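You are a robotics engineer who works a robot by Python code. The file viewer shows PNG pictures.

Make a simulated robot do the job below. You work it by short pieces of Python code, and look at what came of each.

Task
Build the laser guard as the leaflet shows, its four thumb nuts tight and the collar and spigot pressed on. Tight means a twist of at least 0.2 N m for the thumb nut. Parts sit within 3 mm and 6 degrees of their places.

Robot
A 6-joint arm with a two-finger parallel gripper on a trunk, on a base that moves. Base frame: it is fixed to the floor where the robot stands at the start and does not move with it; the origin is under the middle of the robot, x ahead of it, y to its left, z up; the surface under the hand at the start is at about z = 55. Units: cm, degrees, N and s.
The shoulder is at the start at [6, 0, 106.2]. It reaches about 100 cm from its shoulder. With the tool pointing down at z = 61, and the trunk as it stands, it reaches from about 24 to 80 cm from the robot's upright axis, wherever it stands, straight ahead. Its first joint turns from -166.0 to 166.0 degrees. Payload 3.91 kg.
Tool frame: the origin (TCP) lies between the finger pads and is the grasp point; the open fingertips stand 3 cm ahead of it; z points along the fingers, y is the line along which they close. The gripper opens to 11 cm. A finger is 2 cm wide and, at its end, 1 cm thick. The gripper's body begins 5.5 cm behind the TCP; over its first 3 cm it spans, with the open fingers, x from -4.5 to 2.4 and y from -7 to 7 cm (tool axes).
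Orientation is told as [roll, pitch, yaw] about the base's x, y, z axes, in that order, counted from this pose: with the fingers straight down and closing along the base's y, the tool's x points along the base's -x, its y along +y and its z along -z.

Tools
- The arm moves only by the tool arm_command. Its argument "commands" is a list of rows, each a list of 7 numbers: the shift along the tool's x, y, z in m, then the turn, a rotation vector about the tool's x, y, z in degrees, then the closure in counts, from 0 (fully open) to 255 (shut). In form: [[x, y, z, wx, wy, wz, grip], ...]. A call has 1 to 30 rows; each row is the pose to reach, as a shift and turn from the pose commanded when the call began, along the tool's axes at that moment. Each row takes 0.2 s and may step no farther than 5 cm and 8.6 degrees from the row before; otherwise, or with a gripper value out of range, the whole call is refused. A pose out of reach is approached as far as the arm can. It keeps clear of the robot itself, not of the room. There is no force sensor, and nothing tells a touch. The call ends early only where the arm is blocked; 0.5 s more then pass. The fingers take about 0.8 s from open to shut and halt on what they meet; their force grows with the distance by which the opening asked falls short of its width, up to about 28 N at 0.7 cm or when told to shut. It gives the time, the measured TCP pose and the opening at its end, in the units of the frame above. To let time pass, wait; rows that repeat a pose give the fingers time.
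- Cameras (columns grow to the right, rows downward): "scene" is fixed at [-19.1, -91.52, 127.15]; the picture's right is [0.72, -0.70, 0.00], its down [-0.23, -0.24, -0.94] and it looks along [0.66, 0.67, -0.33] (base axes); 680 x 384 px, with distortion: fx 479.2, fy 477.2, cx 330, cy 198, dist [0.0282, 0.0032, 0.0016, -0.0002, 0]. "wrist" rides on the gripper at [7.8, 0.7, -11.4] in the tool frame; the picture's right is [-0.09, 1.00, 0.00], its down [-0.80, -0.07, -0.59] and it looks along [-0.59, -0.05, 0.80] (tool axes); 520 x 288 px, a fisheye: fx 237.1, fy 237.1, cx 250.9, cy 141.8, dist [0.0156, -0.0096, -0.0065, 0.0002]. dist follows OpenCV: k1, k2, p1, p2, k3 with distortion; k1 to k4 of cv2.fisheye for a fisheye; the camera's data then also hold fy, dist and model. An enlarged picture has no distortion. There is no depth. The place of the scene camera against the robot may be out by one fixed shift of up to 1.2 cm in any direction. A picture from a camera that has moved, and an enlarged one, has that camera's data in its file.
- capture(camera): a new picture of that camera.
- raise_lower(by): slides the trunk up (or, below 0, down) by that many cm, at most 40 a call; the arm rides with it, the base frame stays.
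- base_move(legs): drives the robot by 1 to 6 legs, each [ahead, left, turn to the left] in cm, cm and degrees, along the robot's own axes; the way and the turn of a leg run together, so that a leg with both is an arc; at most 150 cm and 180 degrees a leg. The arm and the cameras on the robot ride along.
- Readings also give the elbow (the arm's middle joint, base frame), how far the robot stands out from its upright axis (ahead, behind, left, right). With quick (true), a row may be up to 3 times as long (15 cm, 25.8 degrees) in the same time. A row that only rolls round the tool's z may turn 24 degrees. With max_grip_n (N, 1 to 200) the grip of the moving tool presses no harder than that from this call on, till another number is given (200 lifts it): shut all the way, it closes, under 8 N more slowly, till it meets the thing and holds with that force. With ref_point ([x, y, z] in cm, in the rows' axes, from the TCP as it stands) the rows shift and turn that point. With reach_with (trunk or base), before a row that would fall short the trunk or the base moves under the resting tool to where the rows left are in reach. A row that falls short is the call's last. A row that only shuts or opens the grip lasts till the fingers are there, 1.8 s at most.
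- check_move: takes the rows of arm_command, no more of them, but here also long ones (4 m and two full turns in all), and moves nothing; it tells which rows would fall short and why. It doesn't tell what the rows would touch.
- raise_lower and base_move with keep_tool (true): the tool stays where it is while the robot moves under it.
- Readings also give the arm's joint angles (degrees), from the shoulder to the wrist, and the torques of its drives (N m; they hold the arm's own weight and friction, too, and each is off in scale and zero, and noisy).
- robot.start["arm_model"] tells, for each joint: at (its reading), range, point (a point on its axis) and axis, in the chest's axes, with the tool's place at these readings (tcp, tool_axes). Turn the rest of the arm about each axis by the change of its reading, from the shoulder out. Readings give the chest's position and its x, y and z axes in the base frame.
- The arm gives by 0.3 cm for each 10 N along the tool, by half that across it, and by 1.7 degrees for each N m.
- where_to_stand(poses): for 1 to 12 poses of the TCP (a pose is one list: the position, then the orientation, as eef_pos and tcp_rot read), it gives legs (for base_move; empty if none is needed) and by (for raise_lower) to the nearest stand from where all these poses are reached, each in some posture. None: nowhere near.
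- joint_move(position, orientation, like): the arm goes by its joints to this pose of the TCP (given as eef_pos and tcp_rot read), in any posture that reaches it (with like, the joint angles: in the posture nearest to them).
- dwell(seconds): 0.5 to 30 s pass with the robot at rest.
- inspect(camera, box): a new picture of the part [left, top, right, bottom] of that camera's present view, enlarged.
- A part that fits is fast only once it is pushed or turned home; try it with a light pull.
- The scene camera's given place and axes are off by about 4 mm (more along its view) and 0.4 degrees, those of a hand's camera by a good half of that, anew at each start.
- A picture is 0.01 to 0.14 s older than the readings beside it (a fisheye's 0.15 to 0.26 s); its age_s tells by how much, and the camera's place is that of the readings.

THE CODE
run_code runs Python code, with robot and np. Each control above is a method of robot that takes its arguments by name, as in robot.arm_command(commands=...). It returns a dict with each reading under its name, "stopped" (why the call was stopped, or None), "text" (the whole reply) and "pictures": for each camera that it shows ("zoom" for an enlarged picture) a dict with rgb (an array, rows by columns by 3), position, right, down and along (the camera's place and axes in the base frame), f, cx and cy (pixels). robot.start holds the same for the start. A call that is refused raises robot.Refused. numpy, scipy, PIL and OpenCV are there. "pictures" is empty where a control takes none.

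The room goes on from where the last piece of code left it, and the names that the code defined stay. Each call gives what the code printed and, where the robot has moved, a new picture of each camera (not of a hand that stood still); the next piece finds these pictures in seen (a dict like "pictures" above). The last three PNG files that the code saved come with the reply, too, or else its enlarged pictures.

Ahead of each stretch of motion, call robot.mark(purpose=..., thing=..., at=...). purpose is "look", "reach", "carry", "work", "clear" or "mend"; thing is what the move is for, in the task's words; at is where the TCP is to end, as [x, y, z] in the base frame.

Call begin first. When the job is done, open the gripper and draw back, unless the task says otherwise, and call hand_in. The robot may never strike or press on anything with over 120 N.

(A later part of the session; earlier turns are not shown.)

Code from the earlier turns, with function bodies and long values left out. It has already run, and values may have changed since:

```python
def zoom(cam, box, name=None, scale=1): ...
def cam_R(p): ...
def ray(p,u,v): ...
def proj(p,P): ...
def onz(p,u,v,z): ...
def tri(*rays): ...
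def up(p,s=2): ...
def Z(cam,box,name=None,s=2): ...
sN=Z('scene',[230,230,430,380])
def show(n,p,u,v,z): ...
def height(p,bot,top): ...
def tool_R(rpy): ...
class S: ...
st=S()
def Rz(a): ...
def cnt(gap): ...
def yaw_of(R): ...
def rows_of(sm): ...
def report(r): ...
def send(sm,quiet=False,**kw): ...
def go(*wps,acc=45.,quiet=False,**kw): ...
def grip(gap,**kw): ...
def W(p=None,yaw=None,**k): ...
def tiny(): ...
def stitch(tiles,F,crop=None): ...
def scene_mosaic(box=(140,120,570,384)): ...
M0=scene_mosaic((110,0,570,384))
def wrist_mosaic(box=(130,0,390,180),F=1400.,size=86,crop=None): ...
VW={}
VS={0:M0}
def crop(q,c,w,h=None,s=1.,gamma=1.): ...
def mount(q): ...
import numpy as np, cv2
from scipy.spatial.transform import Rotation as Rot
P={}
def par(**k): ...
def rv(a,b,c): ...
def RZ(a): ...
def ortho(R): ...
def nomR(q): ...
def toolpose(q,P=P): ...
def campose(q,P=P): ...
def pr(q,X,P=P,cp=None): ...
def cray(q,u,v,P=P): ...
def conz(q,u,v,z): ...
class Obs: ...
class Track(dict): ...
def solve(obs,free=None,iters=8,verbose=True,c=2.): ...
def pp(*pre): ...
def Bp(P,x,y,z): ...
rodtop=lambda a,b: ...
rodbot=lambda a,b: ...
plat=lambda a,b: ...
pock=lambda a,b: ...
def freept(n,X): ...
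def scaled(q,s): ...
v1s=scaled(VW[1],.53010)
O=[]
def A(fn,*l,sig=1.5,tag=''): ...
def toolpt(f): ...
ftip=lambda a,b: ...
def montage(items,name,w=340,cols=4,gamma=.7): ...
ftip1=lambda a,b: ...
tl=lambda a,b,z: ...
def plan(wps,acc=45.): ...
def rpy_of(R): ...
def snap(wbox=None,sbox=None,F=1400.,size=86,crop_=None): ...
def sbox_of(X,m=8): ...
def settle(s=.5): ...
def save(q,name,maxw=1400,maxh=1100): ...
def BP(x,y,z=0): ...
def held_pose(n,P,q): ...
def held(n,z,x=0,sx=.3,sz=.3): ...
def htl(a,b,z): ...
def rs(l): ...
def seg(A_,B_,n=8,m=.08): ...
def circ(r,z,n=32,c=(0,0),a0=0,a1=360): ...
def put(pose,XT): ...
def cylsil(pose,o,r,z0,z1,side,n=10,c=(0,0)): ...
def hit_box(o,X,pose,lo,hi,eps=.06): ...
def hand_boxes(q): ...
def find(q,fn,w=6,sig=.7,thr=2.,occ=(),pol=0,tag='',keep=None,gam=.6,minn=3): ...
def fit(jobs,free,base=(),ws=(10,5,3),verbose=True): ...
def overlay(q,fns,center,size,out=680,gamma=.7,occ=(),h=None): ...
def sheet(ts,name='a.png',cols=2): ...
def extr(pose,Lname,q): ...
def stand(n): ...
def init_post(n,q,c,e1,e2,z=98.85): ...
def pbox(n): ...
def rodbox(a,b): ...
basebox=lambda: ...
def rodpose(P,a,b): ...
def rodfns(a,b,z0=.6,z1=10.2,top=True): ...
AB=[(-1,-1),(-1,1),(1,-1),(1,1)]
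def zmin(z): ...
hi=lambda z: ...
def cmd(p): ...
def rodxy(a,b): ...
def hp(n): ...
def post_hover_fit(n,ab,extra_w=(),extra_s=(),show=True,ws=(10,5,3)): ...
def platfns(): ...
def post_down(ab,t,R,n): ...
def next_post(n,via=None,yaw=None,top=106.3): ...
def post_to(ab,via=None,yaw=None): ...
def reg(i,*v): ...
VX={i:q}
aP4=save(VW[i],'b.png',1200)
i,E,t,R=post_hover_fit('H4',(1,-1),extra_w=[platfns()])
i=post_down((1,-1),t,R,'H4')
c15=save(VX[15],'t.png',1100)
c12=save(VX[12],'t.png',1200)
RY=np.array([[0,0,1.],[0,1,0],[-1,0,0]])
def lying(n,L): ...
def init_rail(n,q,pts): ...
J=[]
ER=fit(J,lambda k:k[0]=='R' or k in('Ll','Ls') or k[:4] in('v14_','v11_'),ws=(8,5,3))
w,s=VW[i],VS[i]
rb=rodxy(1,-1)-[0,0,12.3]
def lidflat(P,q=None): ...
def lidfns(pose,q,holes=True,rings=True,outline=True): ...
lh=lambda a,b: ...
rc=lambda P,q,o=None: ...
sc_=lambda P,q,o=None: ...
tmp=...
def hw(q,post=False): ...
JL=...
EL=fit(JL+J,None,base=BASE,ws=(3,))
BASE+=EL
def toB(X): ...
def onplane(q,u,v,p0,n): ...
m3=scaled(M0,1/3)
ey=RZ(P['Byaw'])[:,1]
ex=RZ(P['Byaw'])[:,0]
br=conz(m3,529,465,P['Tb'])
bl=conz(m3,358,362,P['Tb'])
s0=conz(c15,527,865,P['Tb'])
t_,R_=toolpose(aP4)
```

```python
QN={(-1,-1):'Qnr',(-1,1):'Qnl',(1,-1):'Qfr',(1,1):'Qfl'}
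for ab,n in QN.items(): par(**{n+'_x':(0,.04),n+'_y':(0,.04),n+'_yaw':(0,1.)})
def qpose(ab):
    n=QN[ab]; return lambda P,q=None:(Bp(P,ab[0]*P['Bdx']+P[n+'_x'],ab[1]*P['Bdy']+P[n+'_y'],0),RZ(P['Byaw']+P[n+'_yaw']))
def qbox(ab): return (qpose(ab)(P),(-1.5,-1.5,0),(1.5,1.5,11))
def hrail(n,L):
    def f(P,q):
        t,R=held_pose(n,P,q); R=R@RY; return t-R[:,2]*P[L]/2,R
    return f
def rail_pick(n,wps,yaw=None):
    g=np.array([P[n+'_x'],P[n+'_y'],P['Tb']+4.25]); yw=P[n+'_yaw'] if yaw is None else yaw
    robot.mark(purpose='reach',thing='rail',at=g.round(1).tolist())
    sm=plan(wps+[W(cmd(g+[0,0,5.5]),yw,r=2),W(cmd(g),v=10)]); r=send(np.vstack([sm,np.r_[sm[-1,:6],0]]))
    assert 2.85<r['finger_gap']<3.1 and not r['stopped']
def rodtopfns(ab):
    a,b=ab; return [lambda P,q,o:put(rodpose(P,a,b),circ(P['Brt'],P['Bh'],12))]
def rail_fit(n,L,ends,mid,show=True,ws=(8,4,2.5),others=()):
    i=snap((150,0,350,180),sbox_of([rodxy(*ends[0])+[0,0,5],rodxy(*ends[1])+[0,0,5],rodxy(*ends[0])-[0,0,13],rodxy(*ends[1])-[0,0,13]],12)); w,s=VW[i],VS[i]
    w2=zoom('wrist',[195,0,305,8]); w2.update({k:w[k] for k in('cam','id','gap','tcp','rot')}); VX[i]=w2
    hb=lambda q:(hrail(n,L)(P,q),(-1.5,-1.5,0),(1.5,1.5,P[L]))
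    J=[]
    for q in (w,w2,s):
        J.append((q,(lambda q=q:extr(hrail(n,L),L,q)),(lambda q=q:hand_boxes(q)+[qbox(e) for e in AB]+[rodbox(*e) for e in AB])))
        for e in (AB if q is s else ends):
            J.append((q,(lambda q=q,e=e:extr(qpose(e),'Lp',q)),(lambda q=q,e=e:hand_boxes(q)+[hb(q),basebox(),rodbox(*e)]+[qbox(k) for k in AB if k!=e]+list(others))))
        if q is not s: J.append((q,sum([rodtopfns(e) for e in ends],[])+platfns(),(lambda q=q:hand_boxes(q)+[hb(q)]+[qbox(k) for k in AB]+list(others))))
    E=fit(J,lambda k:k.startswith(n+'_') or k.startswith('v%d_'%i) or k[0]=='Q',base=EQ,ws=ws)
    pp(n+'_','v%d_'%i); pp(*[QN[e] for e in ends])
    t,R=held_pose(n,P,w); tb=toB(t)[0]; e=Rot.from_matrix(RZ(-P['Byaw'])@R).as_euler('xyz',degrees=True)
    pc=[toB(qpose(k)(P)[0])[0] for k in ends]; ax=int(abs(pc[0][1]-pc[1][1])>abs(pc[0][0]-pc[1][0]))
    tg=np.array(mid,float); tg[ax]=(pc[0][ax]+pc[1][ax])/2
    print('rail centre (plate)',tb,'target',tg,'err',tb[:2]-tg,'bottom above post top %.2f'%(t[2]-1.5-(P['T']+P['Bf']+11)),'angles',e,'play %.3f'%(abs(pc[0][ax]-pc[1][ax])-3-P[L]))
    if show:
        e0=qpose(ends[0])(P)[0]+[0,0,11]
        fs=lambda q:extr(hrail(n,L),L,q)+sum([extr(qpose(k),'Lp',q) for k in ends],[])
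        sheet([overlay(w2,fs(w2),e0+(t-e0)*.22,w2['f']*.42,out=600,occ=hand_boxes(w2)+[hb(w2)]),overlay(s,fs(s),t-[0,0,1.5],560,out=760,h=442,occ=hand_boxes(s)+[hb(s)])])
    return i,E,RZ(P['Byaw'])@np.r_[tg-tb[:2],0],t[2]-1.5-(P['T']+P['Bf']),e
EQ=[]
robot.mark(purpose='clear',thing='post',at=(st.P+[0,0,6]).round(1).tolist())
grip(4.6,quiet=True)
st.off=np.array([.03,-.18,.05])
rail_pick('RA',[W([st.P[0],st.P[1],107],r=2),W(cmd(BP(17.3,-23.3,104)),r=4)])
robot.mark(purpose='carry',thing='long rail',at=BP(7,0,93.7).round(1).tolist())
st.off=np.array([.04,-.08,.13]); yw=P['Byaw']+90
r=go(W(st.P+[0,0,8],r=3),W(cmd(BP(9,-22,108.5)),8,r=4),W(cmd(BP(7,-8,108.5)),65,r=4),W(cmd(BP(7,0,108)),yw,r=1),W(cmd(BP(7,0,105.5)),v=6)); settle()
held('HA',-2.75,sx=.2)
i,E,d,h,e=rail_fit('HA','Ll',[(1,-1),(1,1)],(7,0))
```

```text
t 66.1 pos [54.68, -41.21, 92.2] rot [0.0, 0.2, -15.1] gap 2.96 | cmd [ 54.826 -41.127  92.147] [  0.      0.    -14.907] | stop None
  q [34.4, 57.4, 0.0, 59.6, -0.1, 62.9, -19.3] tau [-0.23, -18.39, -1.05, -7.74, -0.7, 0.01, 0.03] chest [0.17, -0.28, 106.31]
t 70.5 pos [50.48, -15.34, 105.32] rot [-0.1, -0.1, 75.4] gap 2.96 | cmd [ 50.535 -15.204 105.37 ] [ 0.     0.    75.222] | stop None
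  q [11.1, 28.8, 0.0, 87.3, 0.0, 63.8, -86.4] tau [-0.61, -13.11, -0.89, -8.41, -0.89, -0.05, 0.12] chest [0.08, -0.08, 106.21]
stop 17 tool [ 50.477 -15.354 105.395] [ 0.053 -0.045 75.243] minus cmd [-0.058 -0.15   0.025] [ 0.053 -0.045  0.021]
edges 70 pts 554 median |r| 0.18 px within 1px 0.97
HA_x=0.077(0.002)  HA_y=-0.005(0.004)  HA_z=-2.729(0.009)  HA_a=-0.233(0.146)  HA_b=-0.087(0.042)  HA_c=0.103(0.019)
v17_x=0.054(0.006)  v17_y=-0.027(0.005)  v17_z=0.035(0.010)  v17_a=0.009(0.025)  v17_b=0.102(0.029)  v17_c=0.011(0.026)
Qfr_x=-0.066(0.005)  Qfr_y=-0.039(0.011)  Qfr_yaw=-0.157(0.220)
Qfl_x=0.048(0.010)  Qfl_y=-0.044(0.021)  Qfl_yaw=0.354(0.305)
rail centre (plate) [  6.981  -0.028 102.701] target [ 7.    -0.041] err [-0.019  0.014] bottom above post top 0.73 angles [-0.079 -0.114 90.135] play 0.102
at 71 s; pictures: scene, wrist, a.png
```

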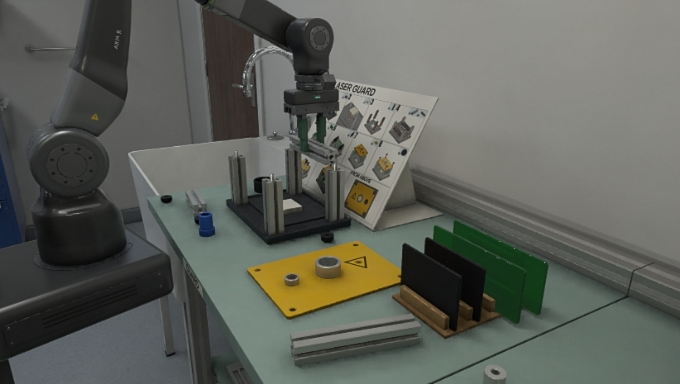

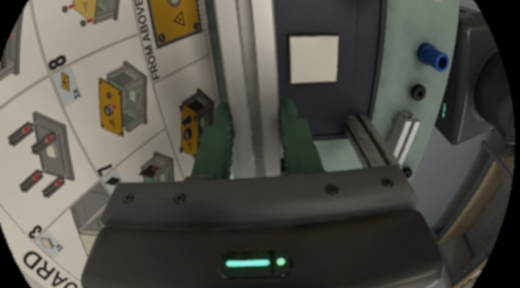

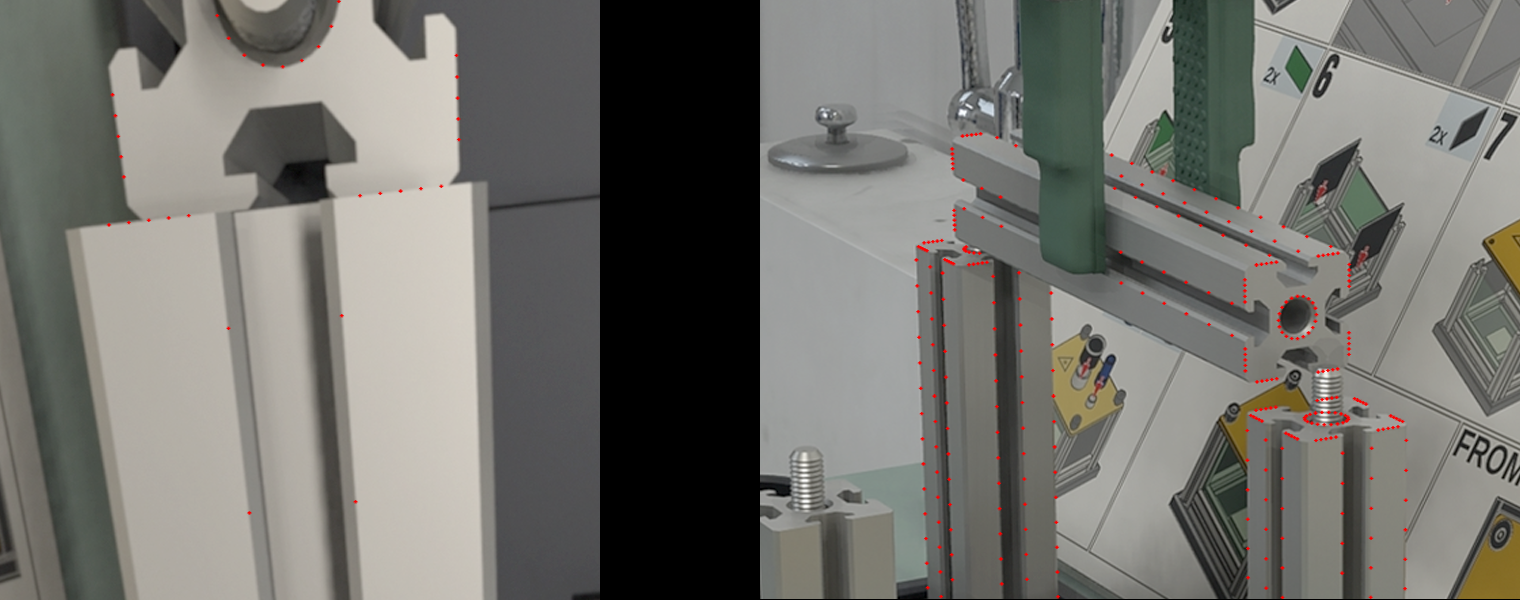

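```python
def rail_enter(n,L,ends,d,h,e,yaw0):
    yw=st.rpy[2]-((e[2]-yaw0+90)%180-90); z0=st.P[2]-h
    p=st.P+d; st.z0=z0
    r=go(W([p[0],p[1],z0+11.35],yw,v=2.5,r=.1),W([p[0],p[1],z0+10.3],v=2.5))
    i=snap(None,sbox_of([rodxy(*ends[0])+[0,0,4],rodxy(*ends[1])+[0,0,4],rodxy(*ends[0])-[0,0,3],rodxy(*ends[1])-[0,0,3]],10)); s=VS[i]
    w2=zoom('wrist',[195,0,305,8]); w2.update({k:VW[i][k] for k in('cam','id','gap','tcp','rot')})
    t,R=held_pose(n,P,s); e0=qpose(ends[0])(P)[0]+[0,0,11]
    sheet([overlay(w2,[],e0+(t-e0)*.15,w2['f']*.3,out=420),overlay(s,extr(hrail(n,L),L,s),t-[0,0,0],560,out=760,h=310,occ=hand_boxes(s)+[qbox(k) for k in AB])])
EQ+=E
rail_enter('HA','Ll',[(1,-1),(1,1)],d,h,e,90)
```

```text
t 72.1 pos [50.54, -15.26, 103.98] rot [-0.1, 0.0, 75.4] gap 2.96 | cmd [ 50.55  -15.222 103.94 ] [ 0.     0.    75.087] | stop None
  q [11.0, 29.9, 0.0, 88.3, 0.0, 61.8, -86.3] tau [-0.97, -13.58, -1.17, -8.57, -0.88, -0.07, 0.08] chest [0.07, -0.08, 106.21]
stop 18 tool [ 50.58  -15.38  103.978] [-0.045  0.018 75.262] minus cmd [ 0.03  -0.158  0.039] [-0.045  0.018  0.175]
at 72 s; pictures: scene, wrist, a.png
```

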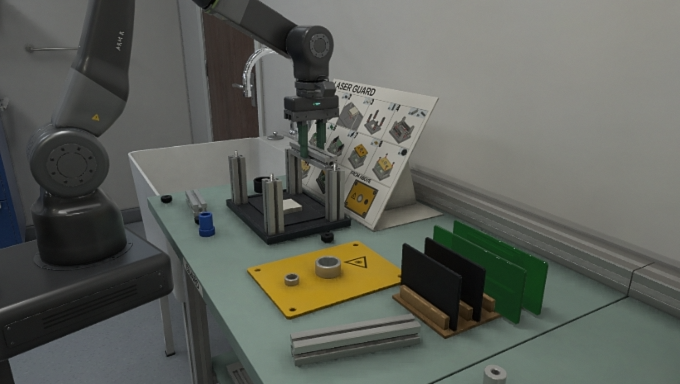

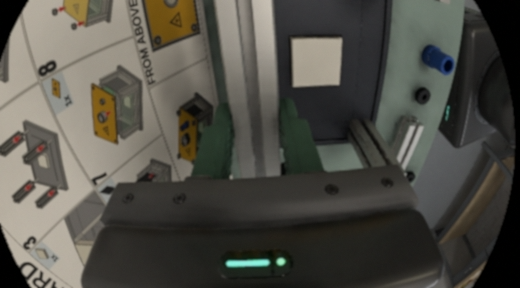

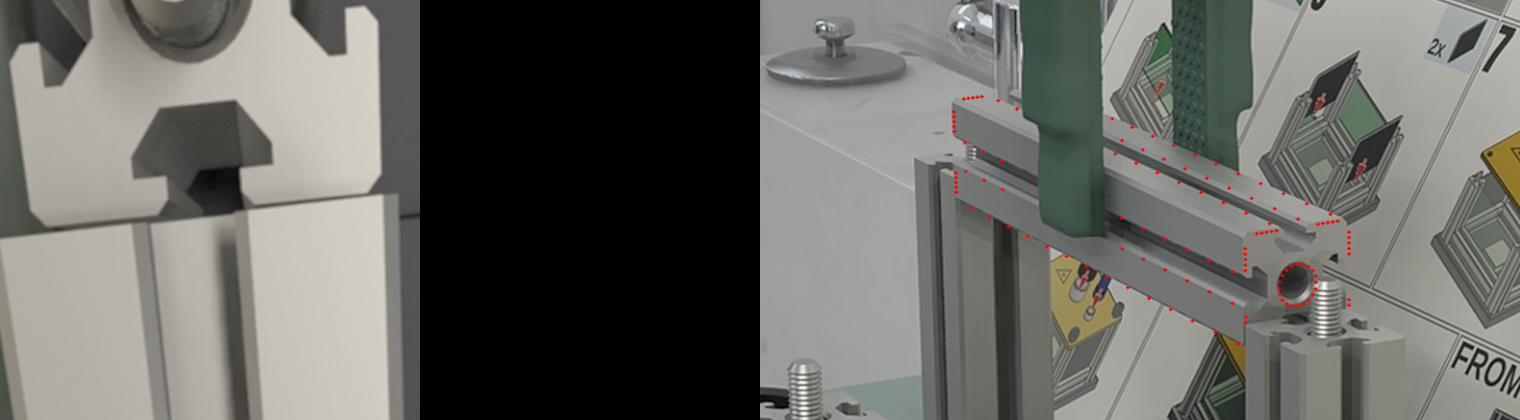

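```python
def rail_down(n,L,ends):
    r=go(W([st.P[0],st.P[1],st.z0+1.],v=9,r=.1),W([st.P[0],st.P[1],st.z0-.06],v=2.5))
    c_=(rodxy(*ends[0])+rodxy(*ends[1]))/2-[0,0,11]
    i=snap((170,0,340,150),sbox_of([rodxy(*ends[0])+[0,0,2],rodxy(*ends[1])+[0,0,2],rodxy(*ends[0])-[0,0,13],rodxy(*ends[1])-[0,0,13]],10)); s=VS[i]; w=VW[i]
    sheet([overlay(w,[],c_+RZ(st.rpy[2])@[-2,0,0],1000,out=480,gamma=.6),overlay(s,extr(hrail(n,L),L,s),c_+[0,0,3],620,out=760,h=392,occ=hand_boxes(s)+[qbox(k) for k in AB],gamma=.6)])
rail_down('HA','Ll',[(1,-1),(1,1)])
```

```text
t 74.1 pos [50.42, -15.32, 94.03] rot [-0.1, 0.0, 75.4] gap 2.96 | cmd [ 50.55  -15.222  93.58 ] [ 0.     0.    75.087] | stop None
  q [11.0, 39.3, 0.0, 93.3, 0.0, 47.4, -86.4] tau [-0.34, -9.67, -0.5, -3.86, -0.26, -0.34, 0.0] chest [-0.04, -0.05, 106.24]
stop 19 tool [ 50.525 -15.282  94.084] [ 0.164 -0.041 75.169] minus cmd [-0.025 -0.06   0.504] [ 0.164 -0.041  0.082]
at 74 s; pictures: scene, wrist, a.png
```

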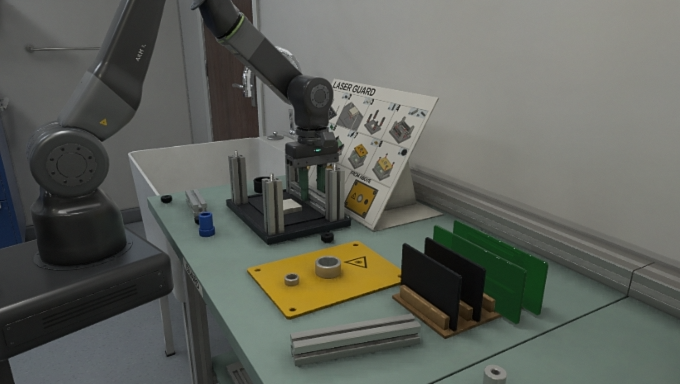

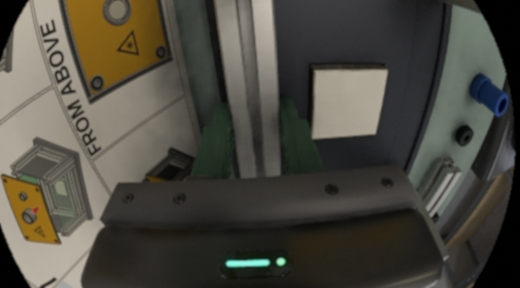

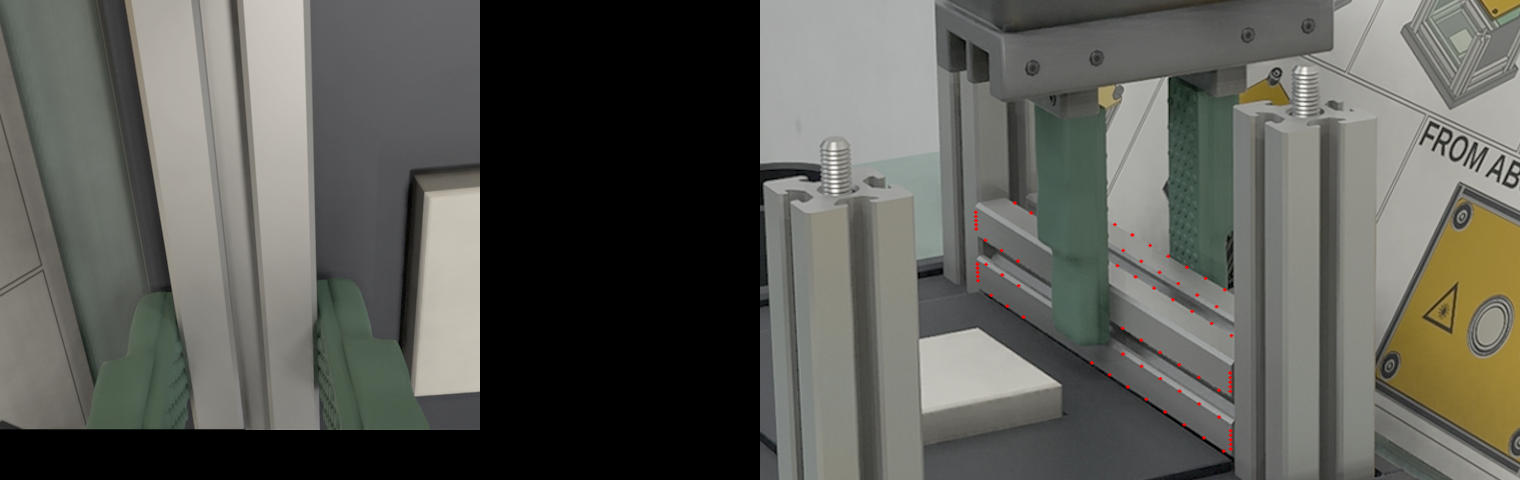

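```python
i=19; w=wrist_mosaic((170,0,420,180)); w['id']=19; s=VS[19]; VW[19]=w
w2=zoom('wrist',[180,0,320,8]); w2.update({k:w[k] for k in('cam','id','gap','tcp','rot')})
par(Kx=(0,.05),Ky=(0,.05))
held('HA2',-2.73,x=.077); n='HA2'; L='Ll'; ends=[(1,-1),(1,1)]
hb=lambda q:(hrail(n,L)(P,q),(-1.5,-1.5,0),(1.5,1.5,P[L]))
J=[]
for q in (w,w2,s):
    J.append((q,(lambda q=q:extr(hrail(n,L),L,q)),(lambda q=q:hand_boxes(q)+[qbox(e) for e in AB])))
    if q is not s: J.append((q,(lambda q=q:extr(qpose((1,-1)),'Lp',q)),(lambda q=q:hand_boxes(q)+[hb(q),rodbox(1,-1)])))
E=fit(J,lambda k:k.startswith(n+'_') or k.startswith('v19_'),ws=(6,3))
pp(n,'v19'); t,R=held_pose(n,P,w); print(toB(t),t[2]-1.5-P['T']-P['Bf'],Rot.from_matrix(RZ(-P['Byaw'])@R).as_euler('xyz',degrees=True))
sheet([overlay(w2,[],BP(7,-6,91),w2['f']*.55,out=680,gamma=.55),overlay(s,[],BP(6.5,-7,90.5),170,out=680,gamma=.5)]);
```

```text
edges 26 pts 172 median |r| 0.17 px within 1px 0.98
HA2_x=0.069(0.003)  HA2_y=-0.006(0.005)  HA2_z=-2.717(0.012)  HA2_a=-0.292(0.177)  HA2_b=0.039(0.057)  HA2_c=0.105(0.021)
v19_x=-0.038(0.006)  v19_y=-0.040(0.002)  v19_z=0.002(0.013)  v19_a=0.032(0.017)  v19_b=0.013(0.035)  v19_c=0.096(0.038)
[[ 6.921  0.013 91.368]] 0.39757732860768025 [-0.107 -0.03  90.148]
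at 74 s; pictures: a.png
```

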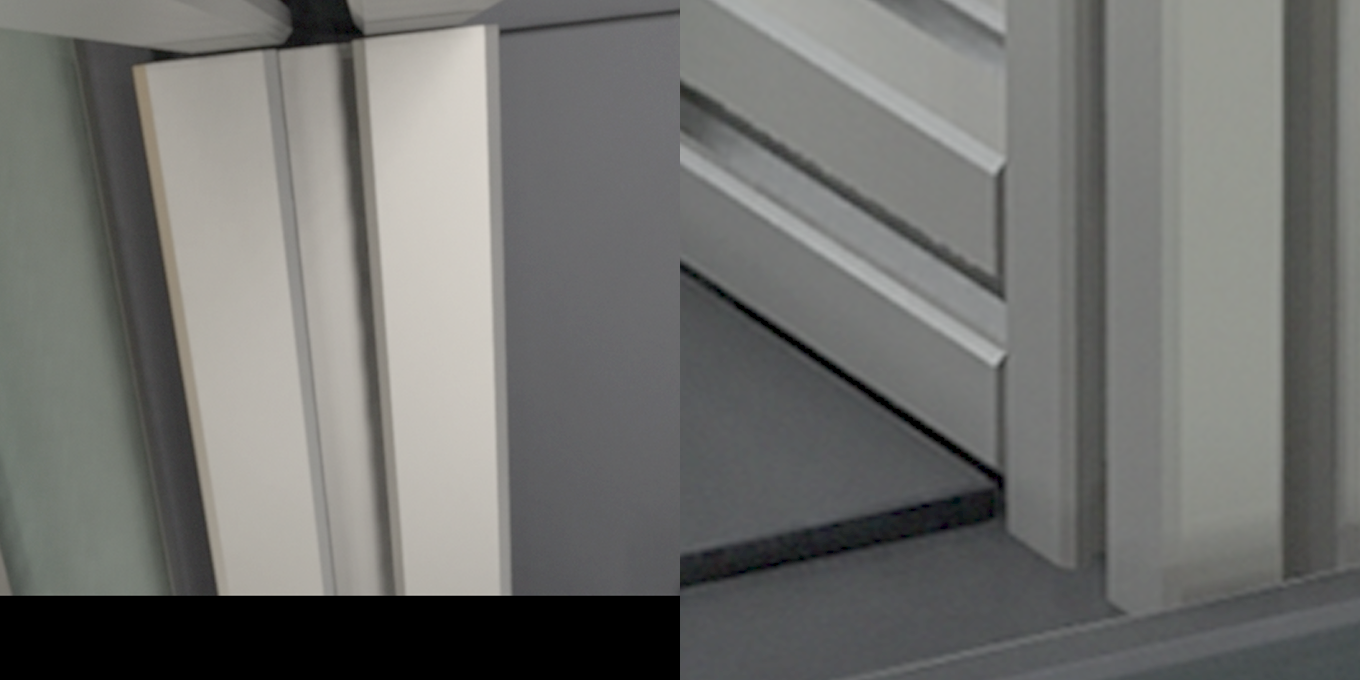

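```python
robot.mark(purpose='mend',thing='long rail',at=BP(7,0,93.7).round(1).tolist())
p=st.P.copy(); dx=ex*.1
r=send([np.r_[p+[0,0,.45]+dx*.3,st.rpy,0],np.r_[p+[0,0,.5]+dx,st.rpy,0],np.r_[p+[0,0,.25]+dx,st.rpy,0],np.r_[p+dx,st.rpy,0]])
def rail_check(n,L,ends,show=True):
    c_=(rodxy(*ends[0])+rodxy(*ends[1]))/2-[0,0,11]
    i=snap(None,sbox_of([rodxy(*ends[0])+[0,0,2],rodxy(*ends[1])+[0,0,2],rodxy(*ends[0])-[0,0,13],rodxy(*ends[1])-[0,0,13]],10)); s=VS[i]
    E=fit([(s,(lambda:extr(hrail(n,L),L,s)),(lambda:hand_boxes(s)+[qbox(e) for e in AB]+[basebox()]))],lambda k:k.startswith('v%d_'%i) and k[-1] in 'xyz',ws=(6,3))
    t,R=held_pose(n,P,s); print('rail at',toB(t),'above floor %.2f'%(t[2]-1.5-P['T']-P['Bf']))
    if show: sheet([overlay(s,extr(hrail(n,L),L,s),c_+[0,0,1.5],560,out=900,h=300,occ=hand_boxes(s)+[qbox(k) for k in AB],gamma=.55)])
rail_check('HA2','Ll',ends)
```

```text
t 75.3 pos [50.51, -15.33, 93.67] rot [-0.1, 0.0, 75.3] gap 2.96 | cmd [ 50.647 -15.248  93.58 ] [ 0.     0.    75.087] | stop None
  q [11.1, 39.7, 0.0, 93.4, 0.0, 46.8, -86.3] tau [-1.05, -13.47, -1.1, -6.65, -0.69, -0.34, 0.06] chest [0.16, -0.1, 106.38]
stop 20 tool [ 50.707 -15.428  93.551] [-0.033 -0.004 75.2  ] minus cmd [ 0.06  -0.18  -0.029] [-0.033 -0.004  0.113]
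edges 8 pts 51 median |r| 0.14 px within 1px 1.00
rail at [[ 7.072  0.033 90.948]] above floor -0.02
at 75 s; pictures: scene, wrist, a.png
```

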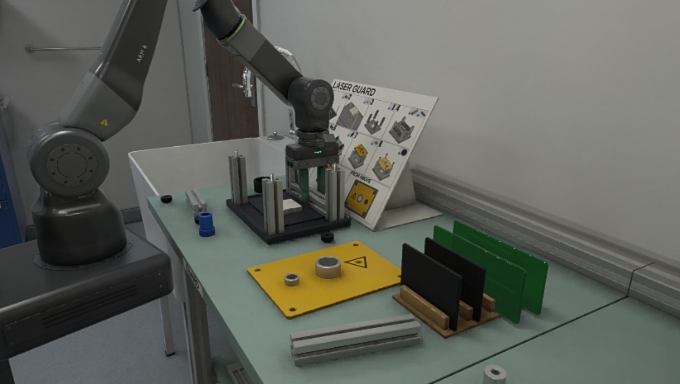

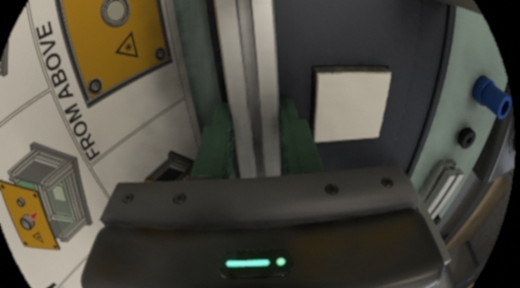

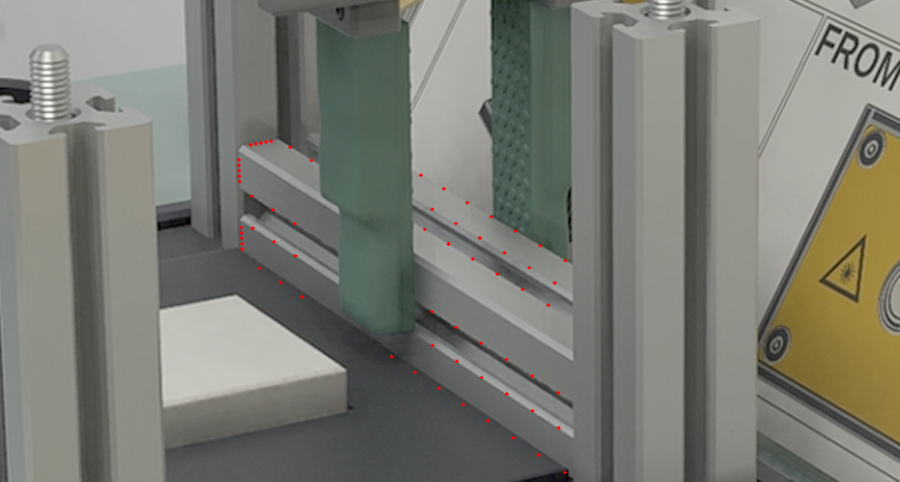

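```python
robot.mark(purpose='clear',thing='long rail',at=BP(7,0,106).round(1).tolist())
grip(4.6,quiet=True)
st.off=np.array([.03,-.2,.03])
rail_pick('RB',[W([st.P[0],st.P[1],107.5],r=2.5),W(cmd(BP(11,-22,106.5)),r=5),W(cmd(BP(22,-35,101)),74,r=3)])
robot.mark(purpose='carry',thing='short rail',at=BP(0,-10,93.7).round(1).tolist())
st.off=np.array([.04,-.14,.08]); yw=P['Byaw']
r=go(W(st.P+[0,0,6],r=3),W(cmd(BP(19,-28,104.5)),50,r=4),W(cmd(BP(6,-19,108.7)),5,r=4),W(cmd(BP(0,-10,108.2)),yw,r=1),W(cmd(BP(0,-10,105.5)),v=6)); settle()
held('HB',-2.75,sx=.2); ends=[(-1,-1),(1,-1)]
i,E,d,h,e=rail_fit('HB','Ls',ends,(0,-10))
```

```text
t 81.6 pos [58.26, -55.6, 92.21] rot [0.3, -0.1, 73.0] gap 2.95 | cmd [ 58.363 -55.504  92.167] [ 0.     0.    72.981] | stop None
  q [41.9, 76.1, 0.0, 19.6, 0.0, 84.5, -114.9] tau [-0.06, -22.26, -0.99, -9.31, -0.93, -0.34, 0.15] chest [0.07, -0.19, 106.2]
t 85.9 pos [41.09, -23.18, 105.5] rot [0.1, 0.1, -14.7] gap 2.95 | cmd [ 41.216 -23.028 105.42 ] [  0.      0.    -14.778] | stop None
  q [24.5, 23.1, 0.0, 95.5, 0.1, 61.5, -9.9] tau [-0.95, -10.4, -1.29, -8.48, -0.84, -0.02, 0.1] chest [0.13, -0.18, 106.18]
stop 21 tool [ 41.087 -23.175 105.549] [  0.103   0.219 -14.765] minus cmd [-0.129 -0.147  0.129] [0.103 0.219 0.013]
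edges 88 pts 636 median |r| 0.23 px within 1px 0.95
HB_x=-0.009(0.002)  HB_y=-0.002(0.002)  HB_z=-2.781(0.010)  HB_a=-0.196(0.074)  HB_b=0.027(0.032)  HB_c=0.042(0.023)
v21_x=0.014(0.003)  v21_y=0.017(0.006)  v21_z=0.022(0.009)  v21_a=-0.020(0.054)  v21_b=-0.017(0.026)  v21_c=0.028(0.033)
Qnr_x=0.017(0.002)  Qnr_y=-0.051(0.003)  Qnr_yaw=-0.073(0.072)
Qfr_x=-0.068(0.003)  Qfr_y=-0.052(0.008)  Qfr_yaw=-0.182(0.162)
rail centre (plate) [ -0.17  -10.029 102.791] target [ -0.026 -10.   ] err [-0.145 -0.029] bottom above post top 0.82 angles [-0.108  0.225  0.083] play 0.011
at 86 s; pictures: scene, wrist, a.png
```

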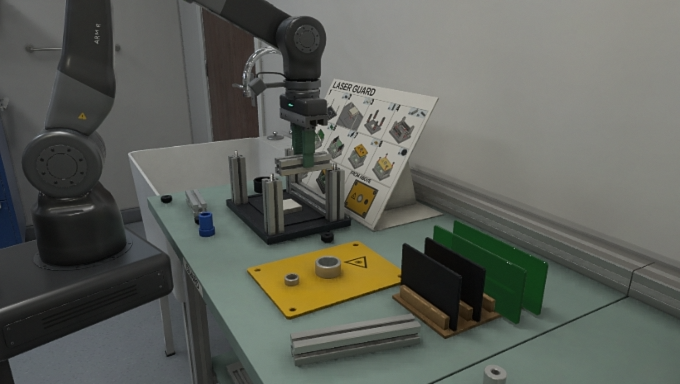

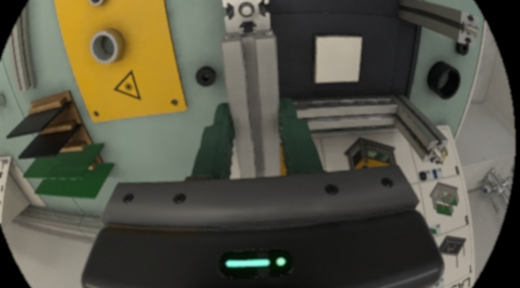

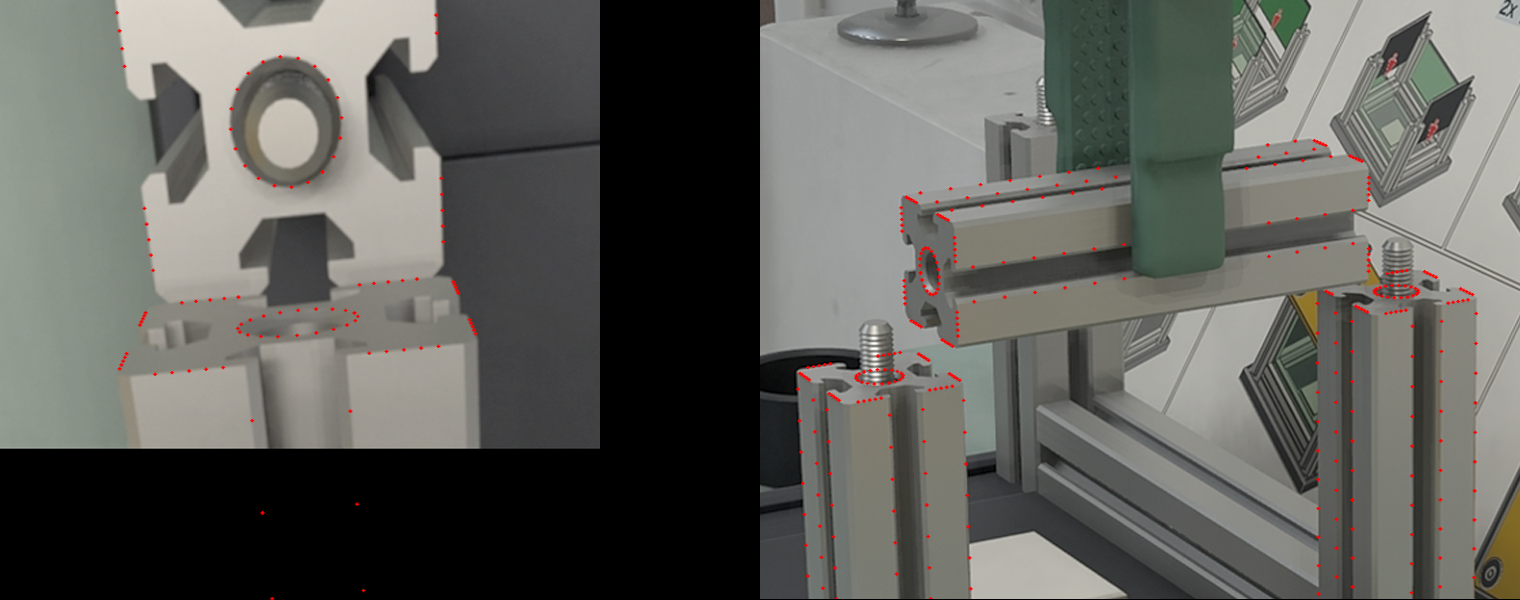

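```python
def rail_enter_tilt(n,L,ends,h,e,yaw0,cen,c_in,c_out,lat,sgn,th):
    """cen: measured centre (plate xy); along-axis targets c_in (dip) and c_out (after the nudge); sgn=+1: the tool's forward end dips"""
    yw=st.rpy[2]-((e[2]-yaw0+90)%180-90); z0=st.P[2]-h; st.z0=z0
    ax=0 if yaw0==0 else 1; fw=RZ(yw)[:,0]; depth=-P[n+'_z']+1.5
    def pos(c,zc,a):
        tg=np.zeros(2); tg[ax]=c; tg[1-ax]=lat
        p=st.P+RZ(P['Byaw'])@np.r_[tg-cen,0]+fw*depth*np.sin(np.radians(a)); p[2]=z0+11+zc; return p
    a=sgn*th; hh=P[L]/2*np.sin(np.radians(th)); zc=hh-.3
    K=[(c_in,hh+.35,a),(c_in,hh,a),(c_in,zc,a),((c_in+c_out)/2,zc,a),(c_out,zc,a),(c_out,zc-.1,a*.6),(c_out,zc-.3,a*.2),(c_out,-.5,0),(c_out,-.7,0)]
    sm=[np.r_[(st.P+pos(*K[0]))/2,0,a/2,yw,0]]+[np.r_[pos(*k),0,k[2],yw,0] for k in K]
    r=send(sm)
    i=snap(None,sbox_of([rodxy(*ends[0])+[0,0,4],rodxy(*ends[1])+[0,0,4],rodxy(*ends[0])-[0,0,3],rodxy(*ends[1])-[0,0,3]],10)); s=VS[i]
    w2=zoom('wrist',[195,0,305,8]); w2.update({k:VW[i][k] for k in('cam','id','gap','tcp','rot')})
    t,R=held_pose(n,P,s); e0=qpose(ends[0])(P)[0]+[0,0,11]
    sheet([overlay(w2,[],e0+(t-e0)*.15,w2['f']*.3,out=420),overlay(s,extr(hrail(n,L),L,s),t-[0,0,0],560,out=760,h=310,occ=hand_boxes(s)+[qbox(k) for k in AB])])
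EQ=E
cen=toB(held_pose('HB',P,VW[i])[0])[0][:2]
rail_enter_tilt('HB','Ls',ends,h,e,0,cen,-.15,.05,-10.02,+1,2.5)
```

```text
t 88.6 pos [41.42, -23.16, 104.1] rot [-0.1, 0.3, -14.6] gap 2.95 | cmd [ 41.431 -23.075 103.9  ] [  0.      0.    -14.861] | stop None
  q [24.3, 24.7, 0.0, 96.2, -0.1, 59.3, -9.5] tau [0.31, -10.46, -1.34, -7.99, -0.74, 0.06, -0.01] chest [0.14, -0.18, 106.18]
stop 22 tool [ 41.41  -23.138 104.09 ] [ -0.065   0.372 -14.75 ] minus cmd [-0.022 -0.062  0.19 ] [-0.065  0.372  0.112]
at 89 s; pictures: scene, wrist, a.png
```

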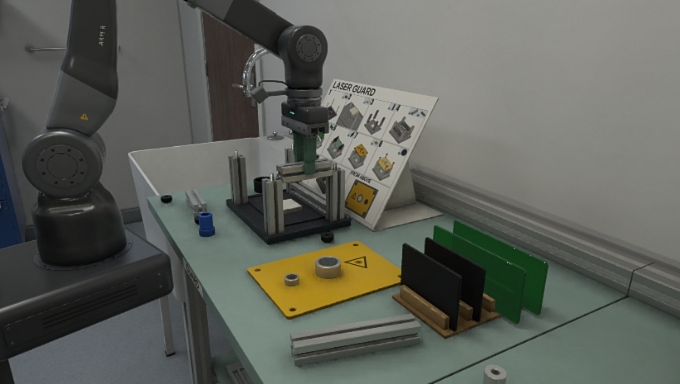

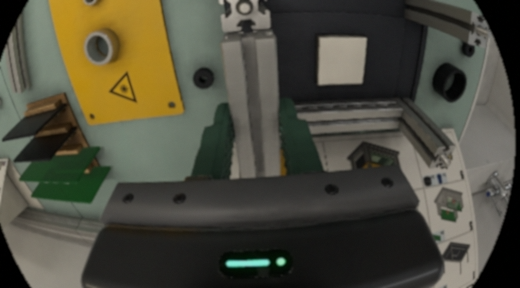

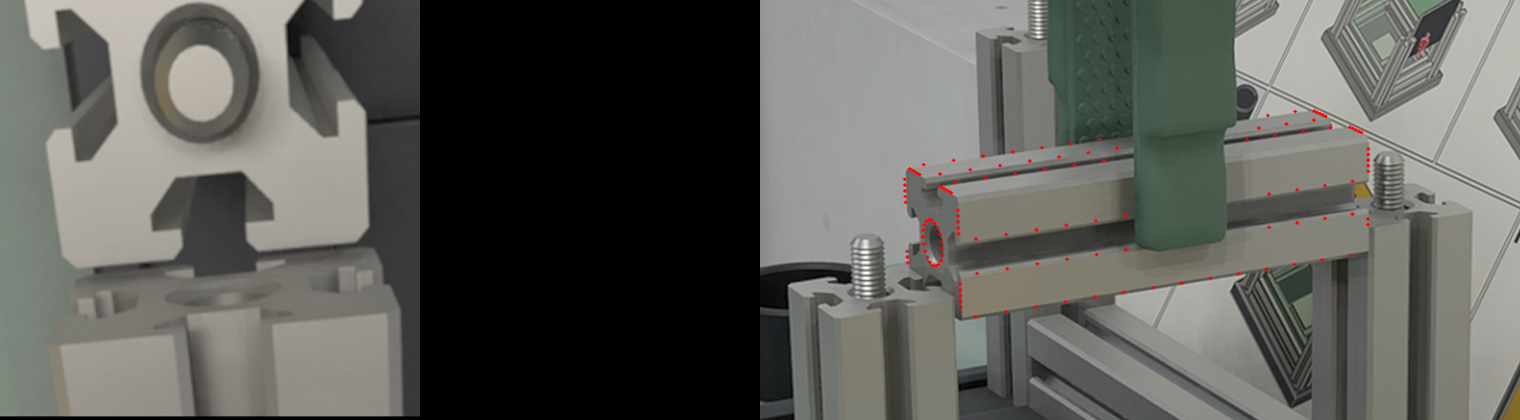

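```python
def rail_low(n,L,ends,lat,ax,shift=0.,show=True):
    p=st.P+RZ(P['Byaw'])[:,ax]*shift
    r=go(W([p[0],p[1],st.z0+.85],v=9)); settle()
    c_=(rodxy(*ends[0])+rodxy(*ends[1]))/2-[0,0,11]
    i=snap((160,0,400,170),sbox_of([rodxy(*ends[0])+[0,0,2],rodxy(*ends[1])+[0,0,2],rodxy(*ends[0])-[0,0,13],rodxy(*ends[1])-[0,0,13]],10)); s=VS[i]; w=VW[i]
    w2=zoom('wrist',[180,0,320,8]); w2.update({k:w[k] for k in('cam','id','gap','tcp','rot')}); VX[i]=w2
    hb=lambda q:(hrail(n,L)(P,q),(-1.5,-1.5,0),(1.5,1.5,P[L])); J=[]
    for q in (w,w2,s):
        J.append((q,(lambda q=q:extr(hrail(n,L),L,q)),(lambda q=q:hand_boxes(q)+[qbox(e) for e in AB]+[basebox()]+RAILS)))
        if q is not s:
            J.append((q,(lambda q=q:extr(qpose(ends[0]),'Lp',q)),(lambda q=q:hand_boxes(q)+[hb(q),rodbox(*ends[0])]+RAILS)))
            J.append((q,rodtopfns(ends[0])+pockfns(),(lambda q=q:hand_boxes(q)+[hb(q),tilebox()])))
    E=fit(J,lambda k:k.startswith('v%d_'%i),ws=(7,3)); pp('v%d_'%i)
    t,R=held_pose(n,P,w); tb=toB(t)[0]; e=Rot.from_matrix(RZ(-P['Byaw'])@R).as_euler('xyz',degrees=True)
    print('rail at',tb,'above floor %.2f'%(t[2]-1.5-P['T']-P['Bf']),e)
    fs=lambda q:extr(hrail(n,L),L,q)+extr(qpose(ends[0]),'Lp',q)+pockfns()
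    if show: sheet([overlay(w,fs(w),c_+RZ(st.rpy[2])@[-2,0,0],1200,out=560,gamma=.6,occ=hand_boxes(w)+[hb(w),tilebox()]),overlay(s,extr(hrail(n,L),L,s),c_+[0,0,3],560,out=700,h=400,occ=hand_boxes(s)+[qbox(k) for k in AB],gamma=.6)])
    return lat-tb[1-ax],t[2]-1.5-P['T']-P['Bf'],e
def pockfns():
    return [(lambda P,q,o,k=k:seg(pock(*k[0])(P),pock(*k[1])(P),14,.06)) for k in (((-1,-1),(-1,1)),((-1,1),(1,1)),((1,1),(1,-1)),((1,-1),(-1,-1)))]
tilebox=lambda:((Bp(P,0,0,0),RZ(P['Byaw'])),(-2.87,-2.87,0),(2.87,2.87,1.25))
def railbox(x,y,ax): 
    hx,hy=(5.45,1.5) if ax==0 else (1.5,8.45); return ((Bp(P,x,y,0),RZ(P['Byaw'])),(-hx,-hy,0),(hx,hy,3))
RAILS=[railbox(7,0,1)]
dl,h,e=rail_low('HB','Ls',ends,-10.02,0)
```

```text
t 90.3 pos [41.32, -23.29, 94.59] rot [-0.1, 0.3, -14.6] gap 2.95 | cmd [ 41.431 -23.075  94.45 ] [  0.      0.    -14.861] | stop None
  q [24.3, 34.6, 0.0, 101.3, -0.2, 44.3, -9.5] tau [-1.12, -12.53, -1.32, -5.76, -0.65, -0.19, 0.05] chest [0.13, -0.18, 106.18]
stop 23 tool [ 41.35  -23.232  94.575] [  0.057   0.324 -14.871] minus cmd [-0.082 -0.157  0.125] [ 0.057  0.324 -0.009]
edges 29 pts 203 median |r| 0.51 px within 1px 0.79
v23_x=0.019(0.002)  v23_y=0.019(0.002)  v23_z=0.029(0.003)  v23_a=-0.012(0.018)  v23_b=-0.042(0.015)  v23_c=0.072(0.018)
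rail at [  0.098 -10.015  91.824] above floor 0.85 [-0.139  0.308  0.022]
at 91 s; pictures: scene, wrist, a.png
```

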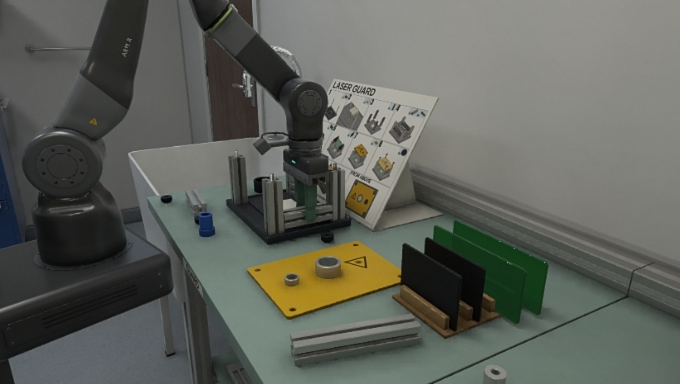

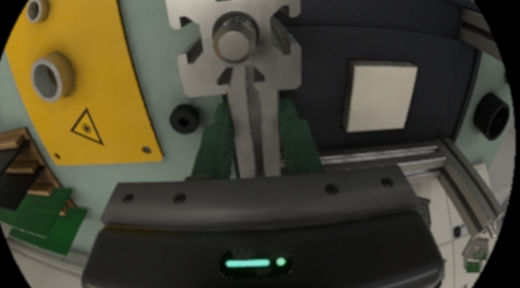

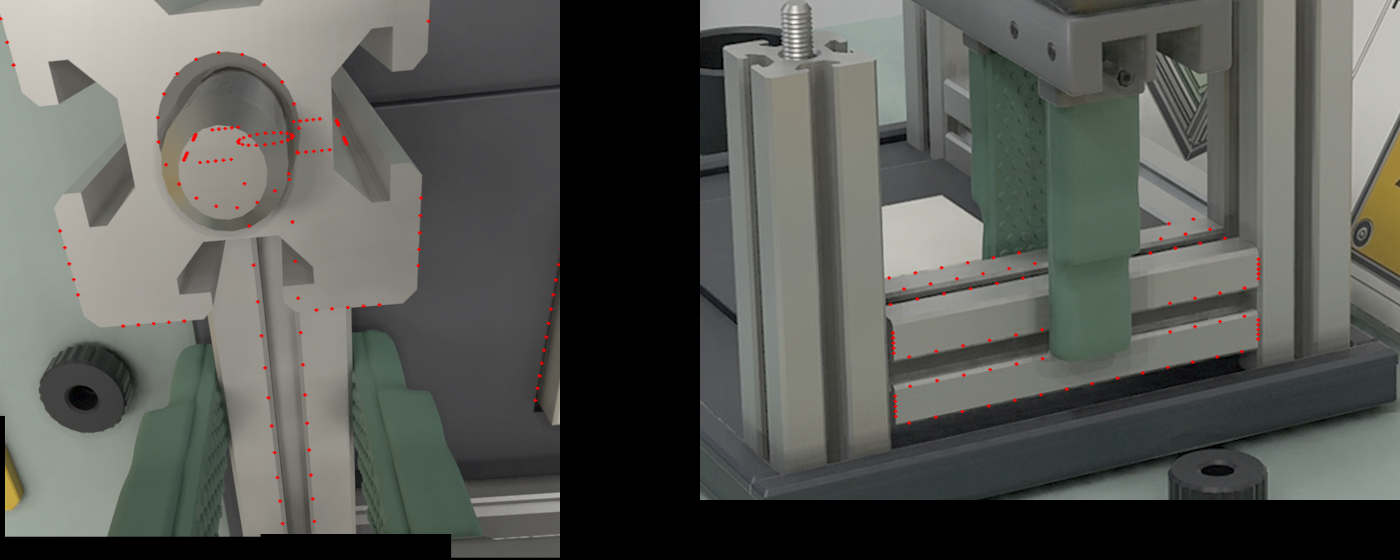

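```python
def rail_seat(n,L,ends,dl,h,ax,along=0.,dyaw=0.):
    Rb=RZ(P['Byaw']); p=st.P+Rb[:,1-ax]*dl+Rb[:,ax]*along
    r=go(W([p[0],p[1],st.P[2]-.25],st.rpy[2]+dyaw,v=2,r=.05),W([p[0],p[1],st.P[2]-h-.05],v=2.5))
    rail_check(n,L,ends)
rail_seat('HB','Ls',ends,dl,h,0,-.06)
```

```text
t 91.7 pos [41.27, -23.13, 93.74] rot [0.1, 0.1, -14.6] gap 2.95 | cmd [ 41.372 -23.065  93.547] [  0.      0.    -14.861] | stop None
  q [24.4, 35.5, 0.0, 101.8, -0.1, 42.8, -9.6] tau [-0.23, -11.47, -1.33, -4.7, -0.51, -0.22, 0.04] chest [0.14, -0.19, 106.19]
stop 24 tool [ 41.454 -23.208  93.769] [  0.058   0.077 -14.738] minus cmd [ 0.082 -0.142  0.222] [0.058 0.077 0.123]
edges 7 pts 56 median |r| 0.15 px within 1px 1.00
rail at [[ 0.094 -9.997 90.961]] above floor -0.01
at 92 s; pictures: scene, wrist, a.png
```

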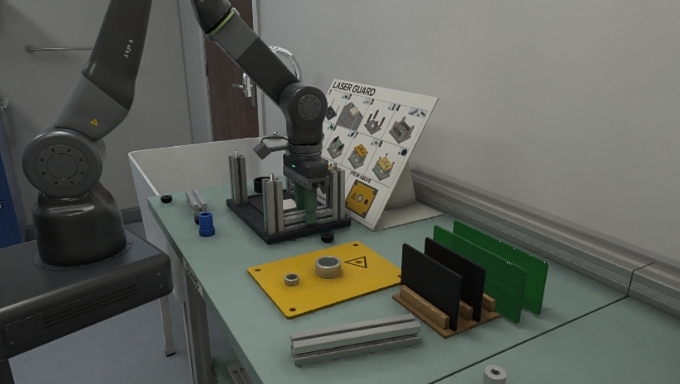

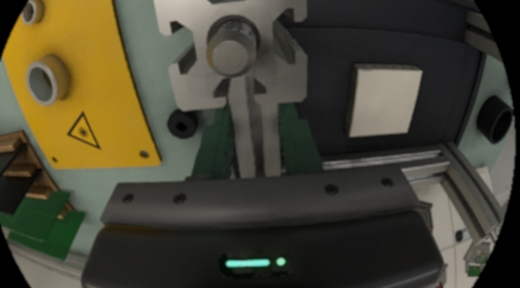

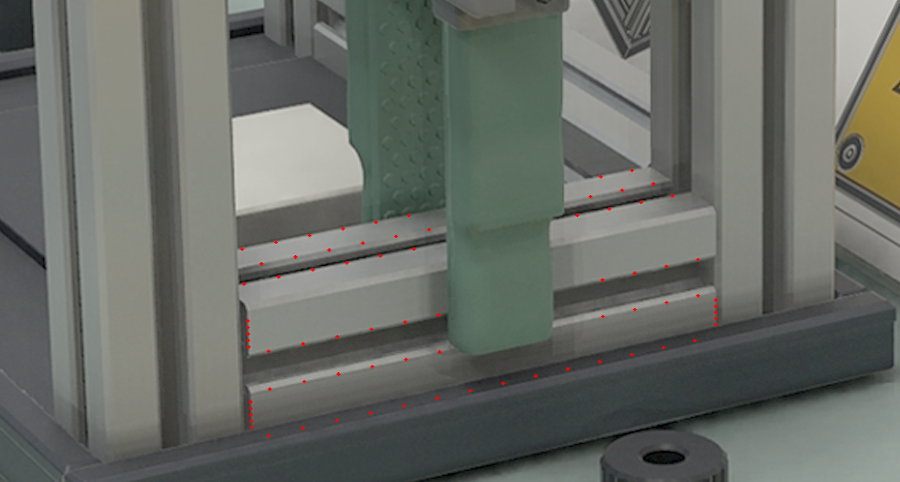

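```python
RAILS.append(railbox(0,-10,0))
robot.mark(purpose='clear',thing='short rail',at=BP(0,-10,106).round(1).tolist())
grip(4.6,quiet=True)
st.off=np.array([.0,-.2,.08])
rail_pick('RC',[W([st.P[0],st.P[1],107.5],r=2.5),W(cmd(BP(-7,-30,106)),-22,r=6)])
robot.mark(purpose='carry',thing='long rail',at=BP(-7,0,93.7).round(1).tolist())
st.off=np.array([-.02,-.17,.1]); yw=P['Byaw']-90
r=go(W(st.P+[0,0,6],r=3),W(cmd(BP(-11,-26,108.7)),-70,r=6),W(cmd(BP(-7,-3,108.7)),-101,r=3),W(cmd(BP(-7,0,108)),yw,r=1),W(cmd(BP(-7,0,105.5)),v=6)); settle()
held('HC',-2.75,sx=.2); ends=[(-1,1),(-1,-1)]; EQ=[]
i,E,d,h,e=rail_fit('HC','Ll',ends,(-7,0),others=RAILS)
s=VS[i]; print([np.round(np.mean(x.res(P)*x.sig),2) for x in [find(s,f,4) for ab in AB for f in rodfns(*ab,z0=11.3,z1=12,top=False)] if x])
```

```text
t 98.3 pos [20.69, -55.89, 92.19] rot [0.0, 0.1, -29.1] gap 2.95 | cmd [ 20.822 -55.749  92.117] [  0.     0.   -29.24] | stop None
  q [68.7, 51.0, 0.0, 73.3, -0.1, 55.8, -39.5] tau [-1.4, -17.37, -1.18, -7.51, -0.54, -0.15, 0.1] chest [0.01, -0.27, 106.17]
t 103.2 pos [36.9, -11.83, 105.52] rot [0.0, 0.1, -104.7] gap 2.95 | cmd [ 37.058 -11.543 105.4  ] [   0.       0.    -104.778] | stop None
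  q [9.5, 12.6, 0.0, 109.3, 0.1, 58.1, 95.2] tau [-0.82, -6.6, -1.63, -7.98, -0.76, -0.12, 0.09] chest [0.07, 0.08, 106.14]
stop 25 tool [ 37.06  -11.814 105.508] [  -0.079    0.096 -104.716] minus cmd [ 0.002 -0.271  0.108] [-0.079  0.096  0.062]
edges 65 pts 498 median |r| 0.14 px within 1px 0.96
HC_x=-0.028(0.003)  HC_y=0.004(0.004)  HC_z=-2.736(0.011)  HC_a=0.089(0.149)  HC_b=-0.164(0.064)  HC_c=-0.051(0.019)
v25_x=-0.014(0.011)  v25_y=0.023(0.013)  v25_z=-0.107(0.012)  v25_a=0.028(0.050)  v25_b=-0.023(0.055)  v25_c=0.038(0.032)
Qnl_x=0.041(0.006)  Qnl_y=0.002(0.012)  Qnl_yaw=0.245(0.258)
Qnr_x=-0.005(0.006)  Qnr_y=-0.100(0.013)  Qnr_yaw=0.442(0.219)
rail centre (plate) [ -6.971  -0.04  102.665] target [-7.    -0.049] err [0.029 0.009] bottom above post top 0.69 angles [  0.025  -0.035 -89.951] play 0.208
[np.float64(-0.64), np.float64(0.62), np.float64(-0.04), np.float64(-0.73), np.float64(-0.41), np.float64(0.68)]
at 104 s; pictures: scene, wrist, a.png
```

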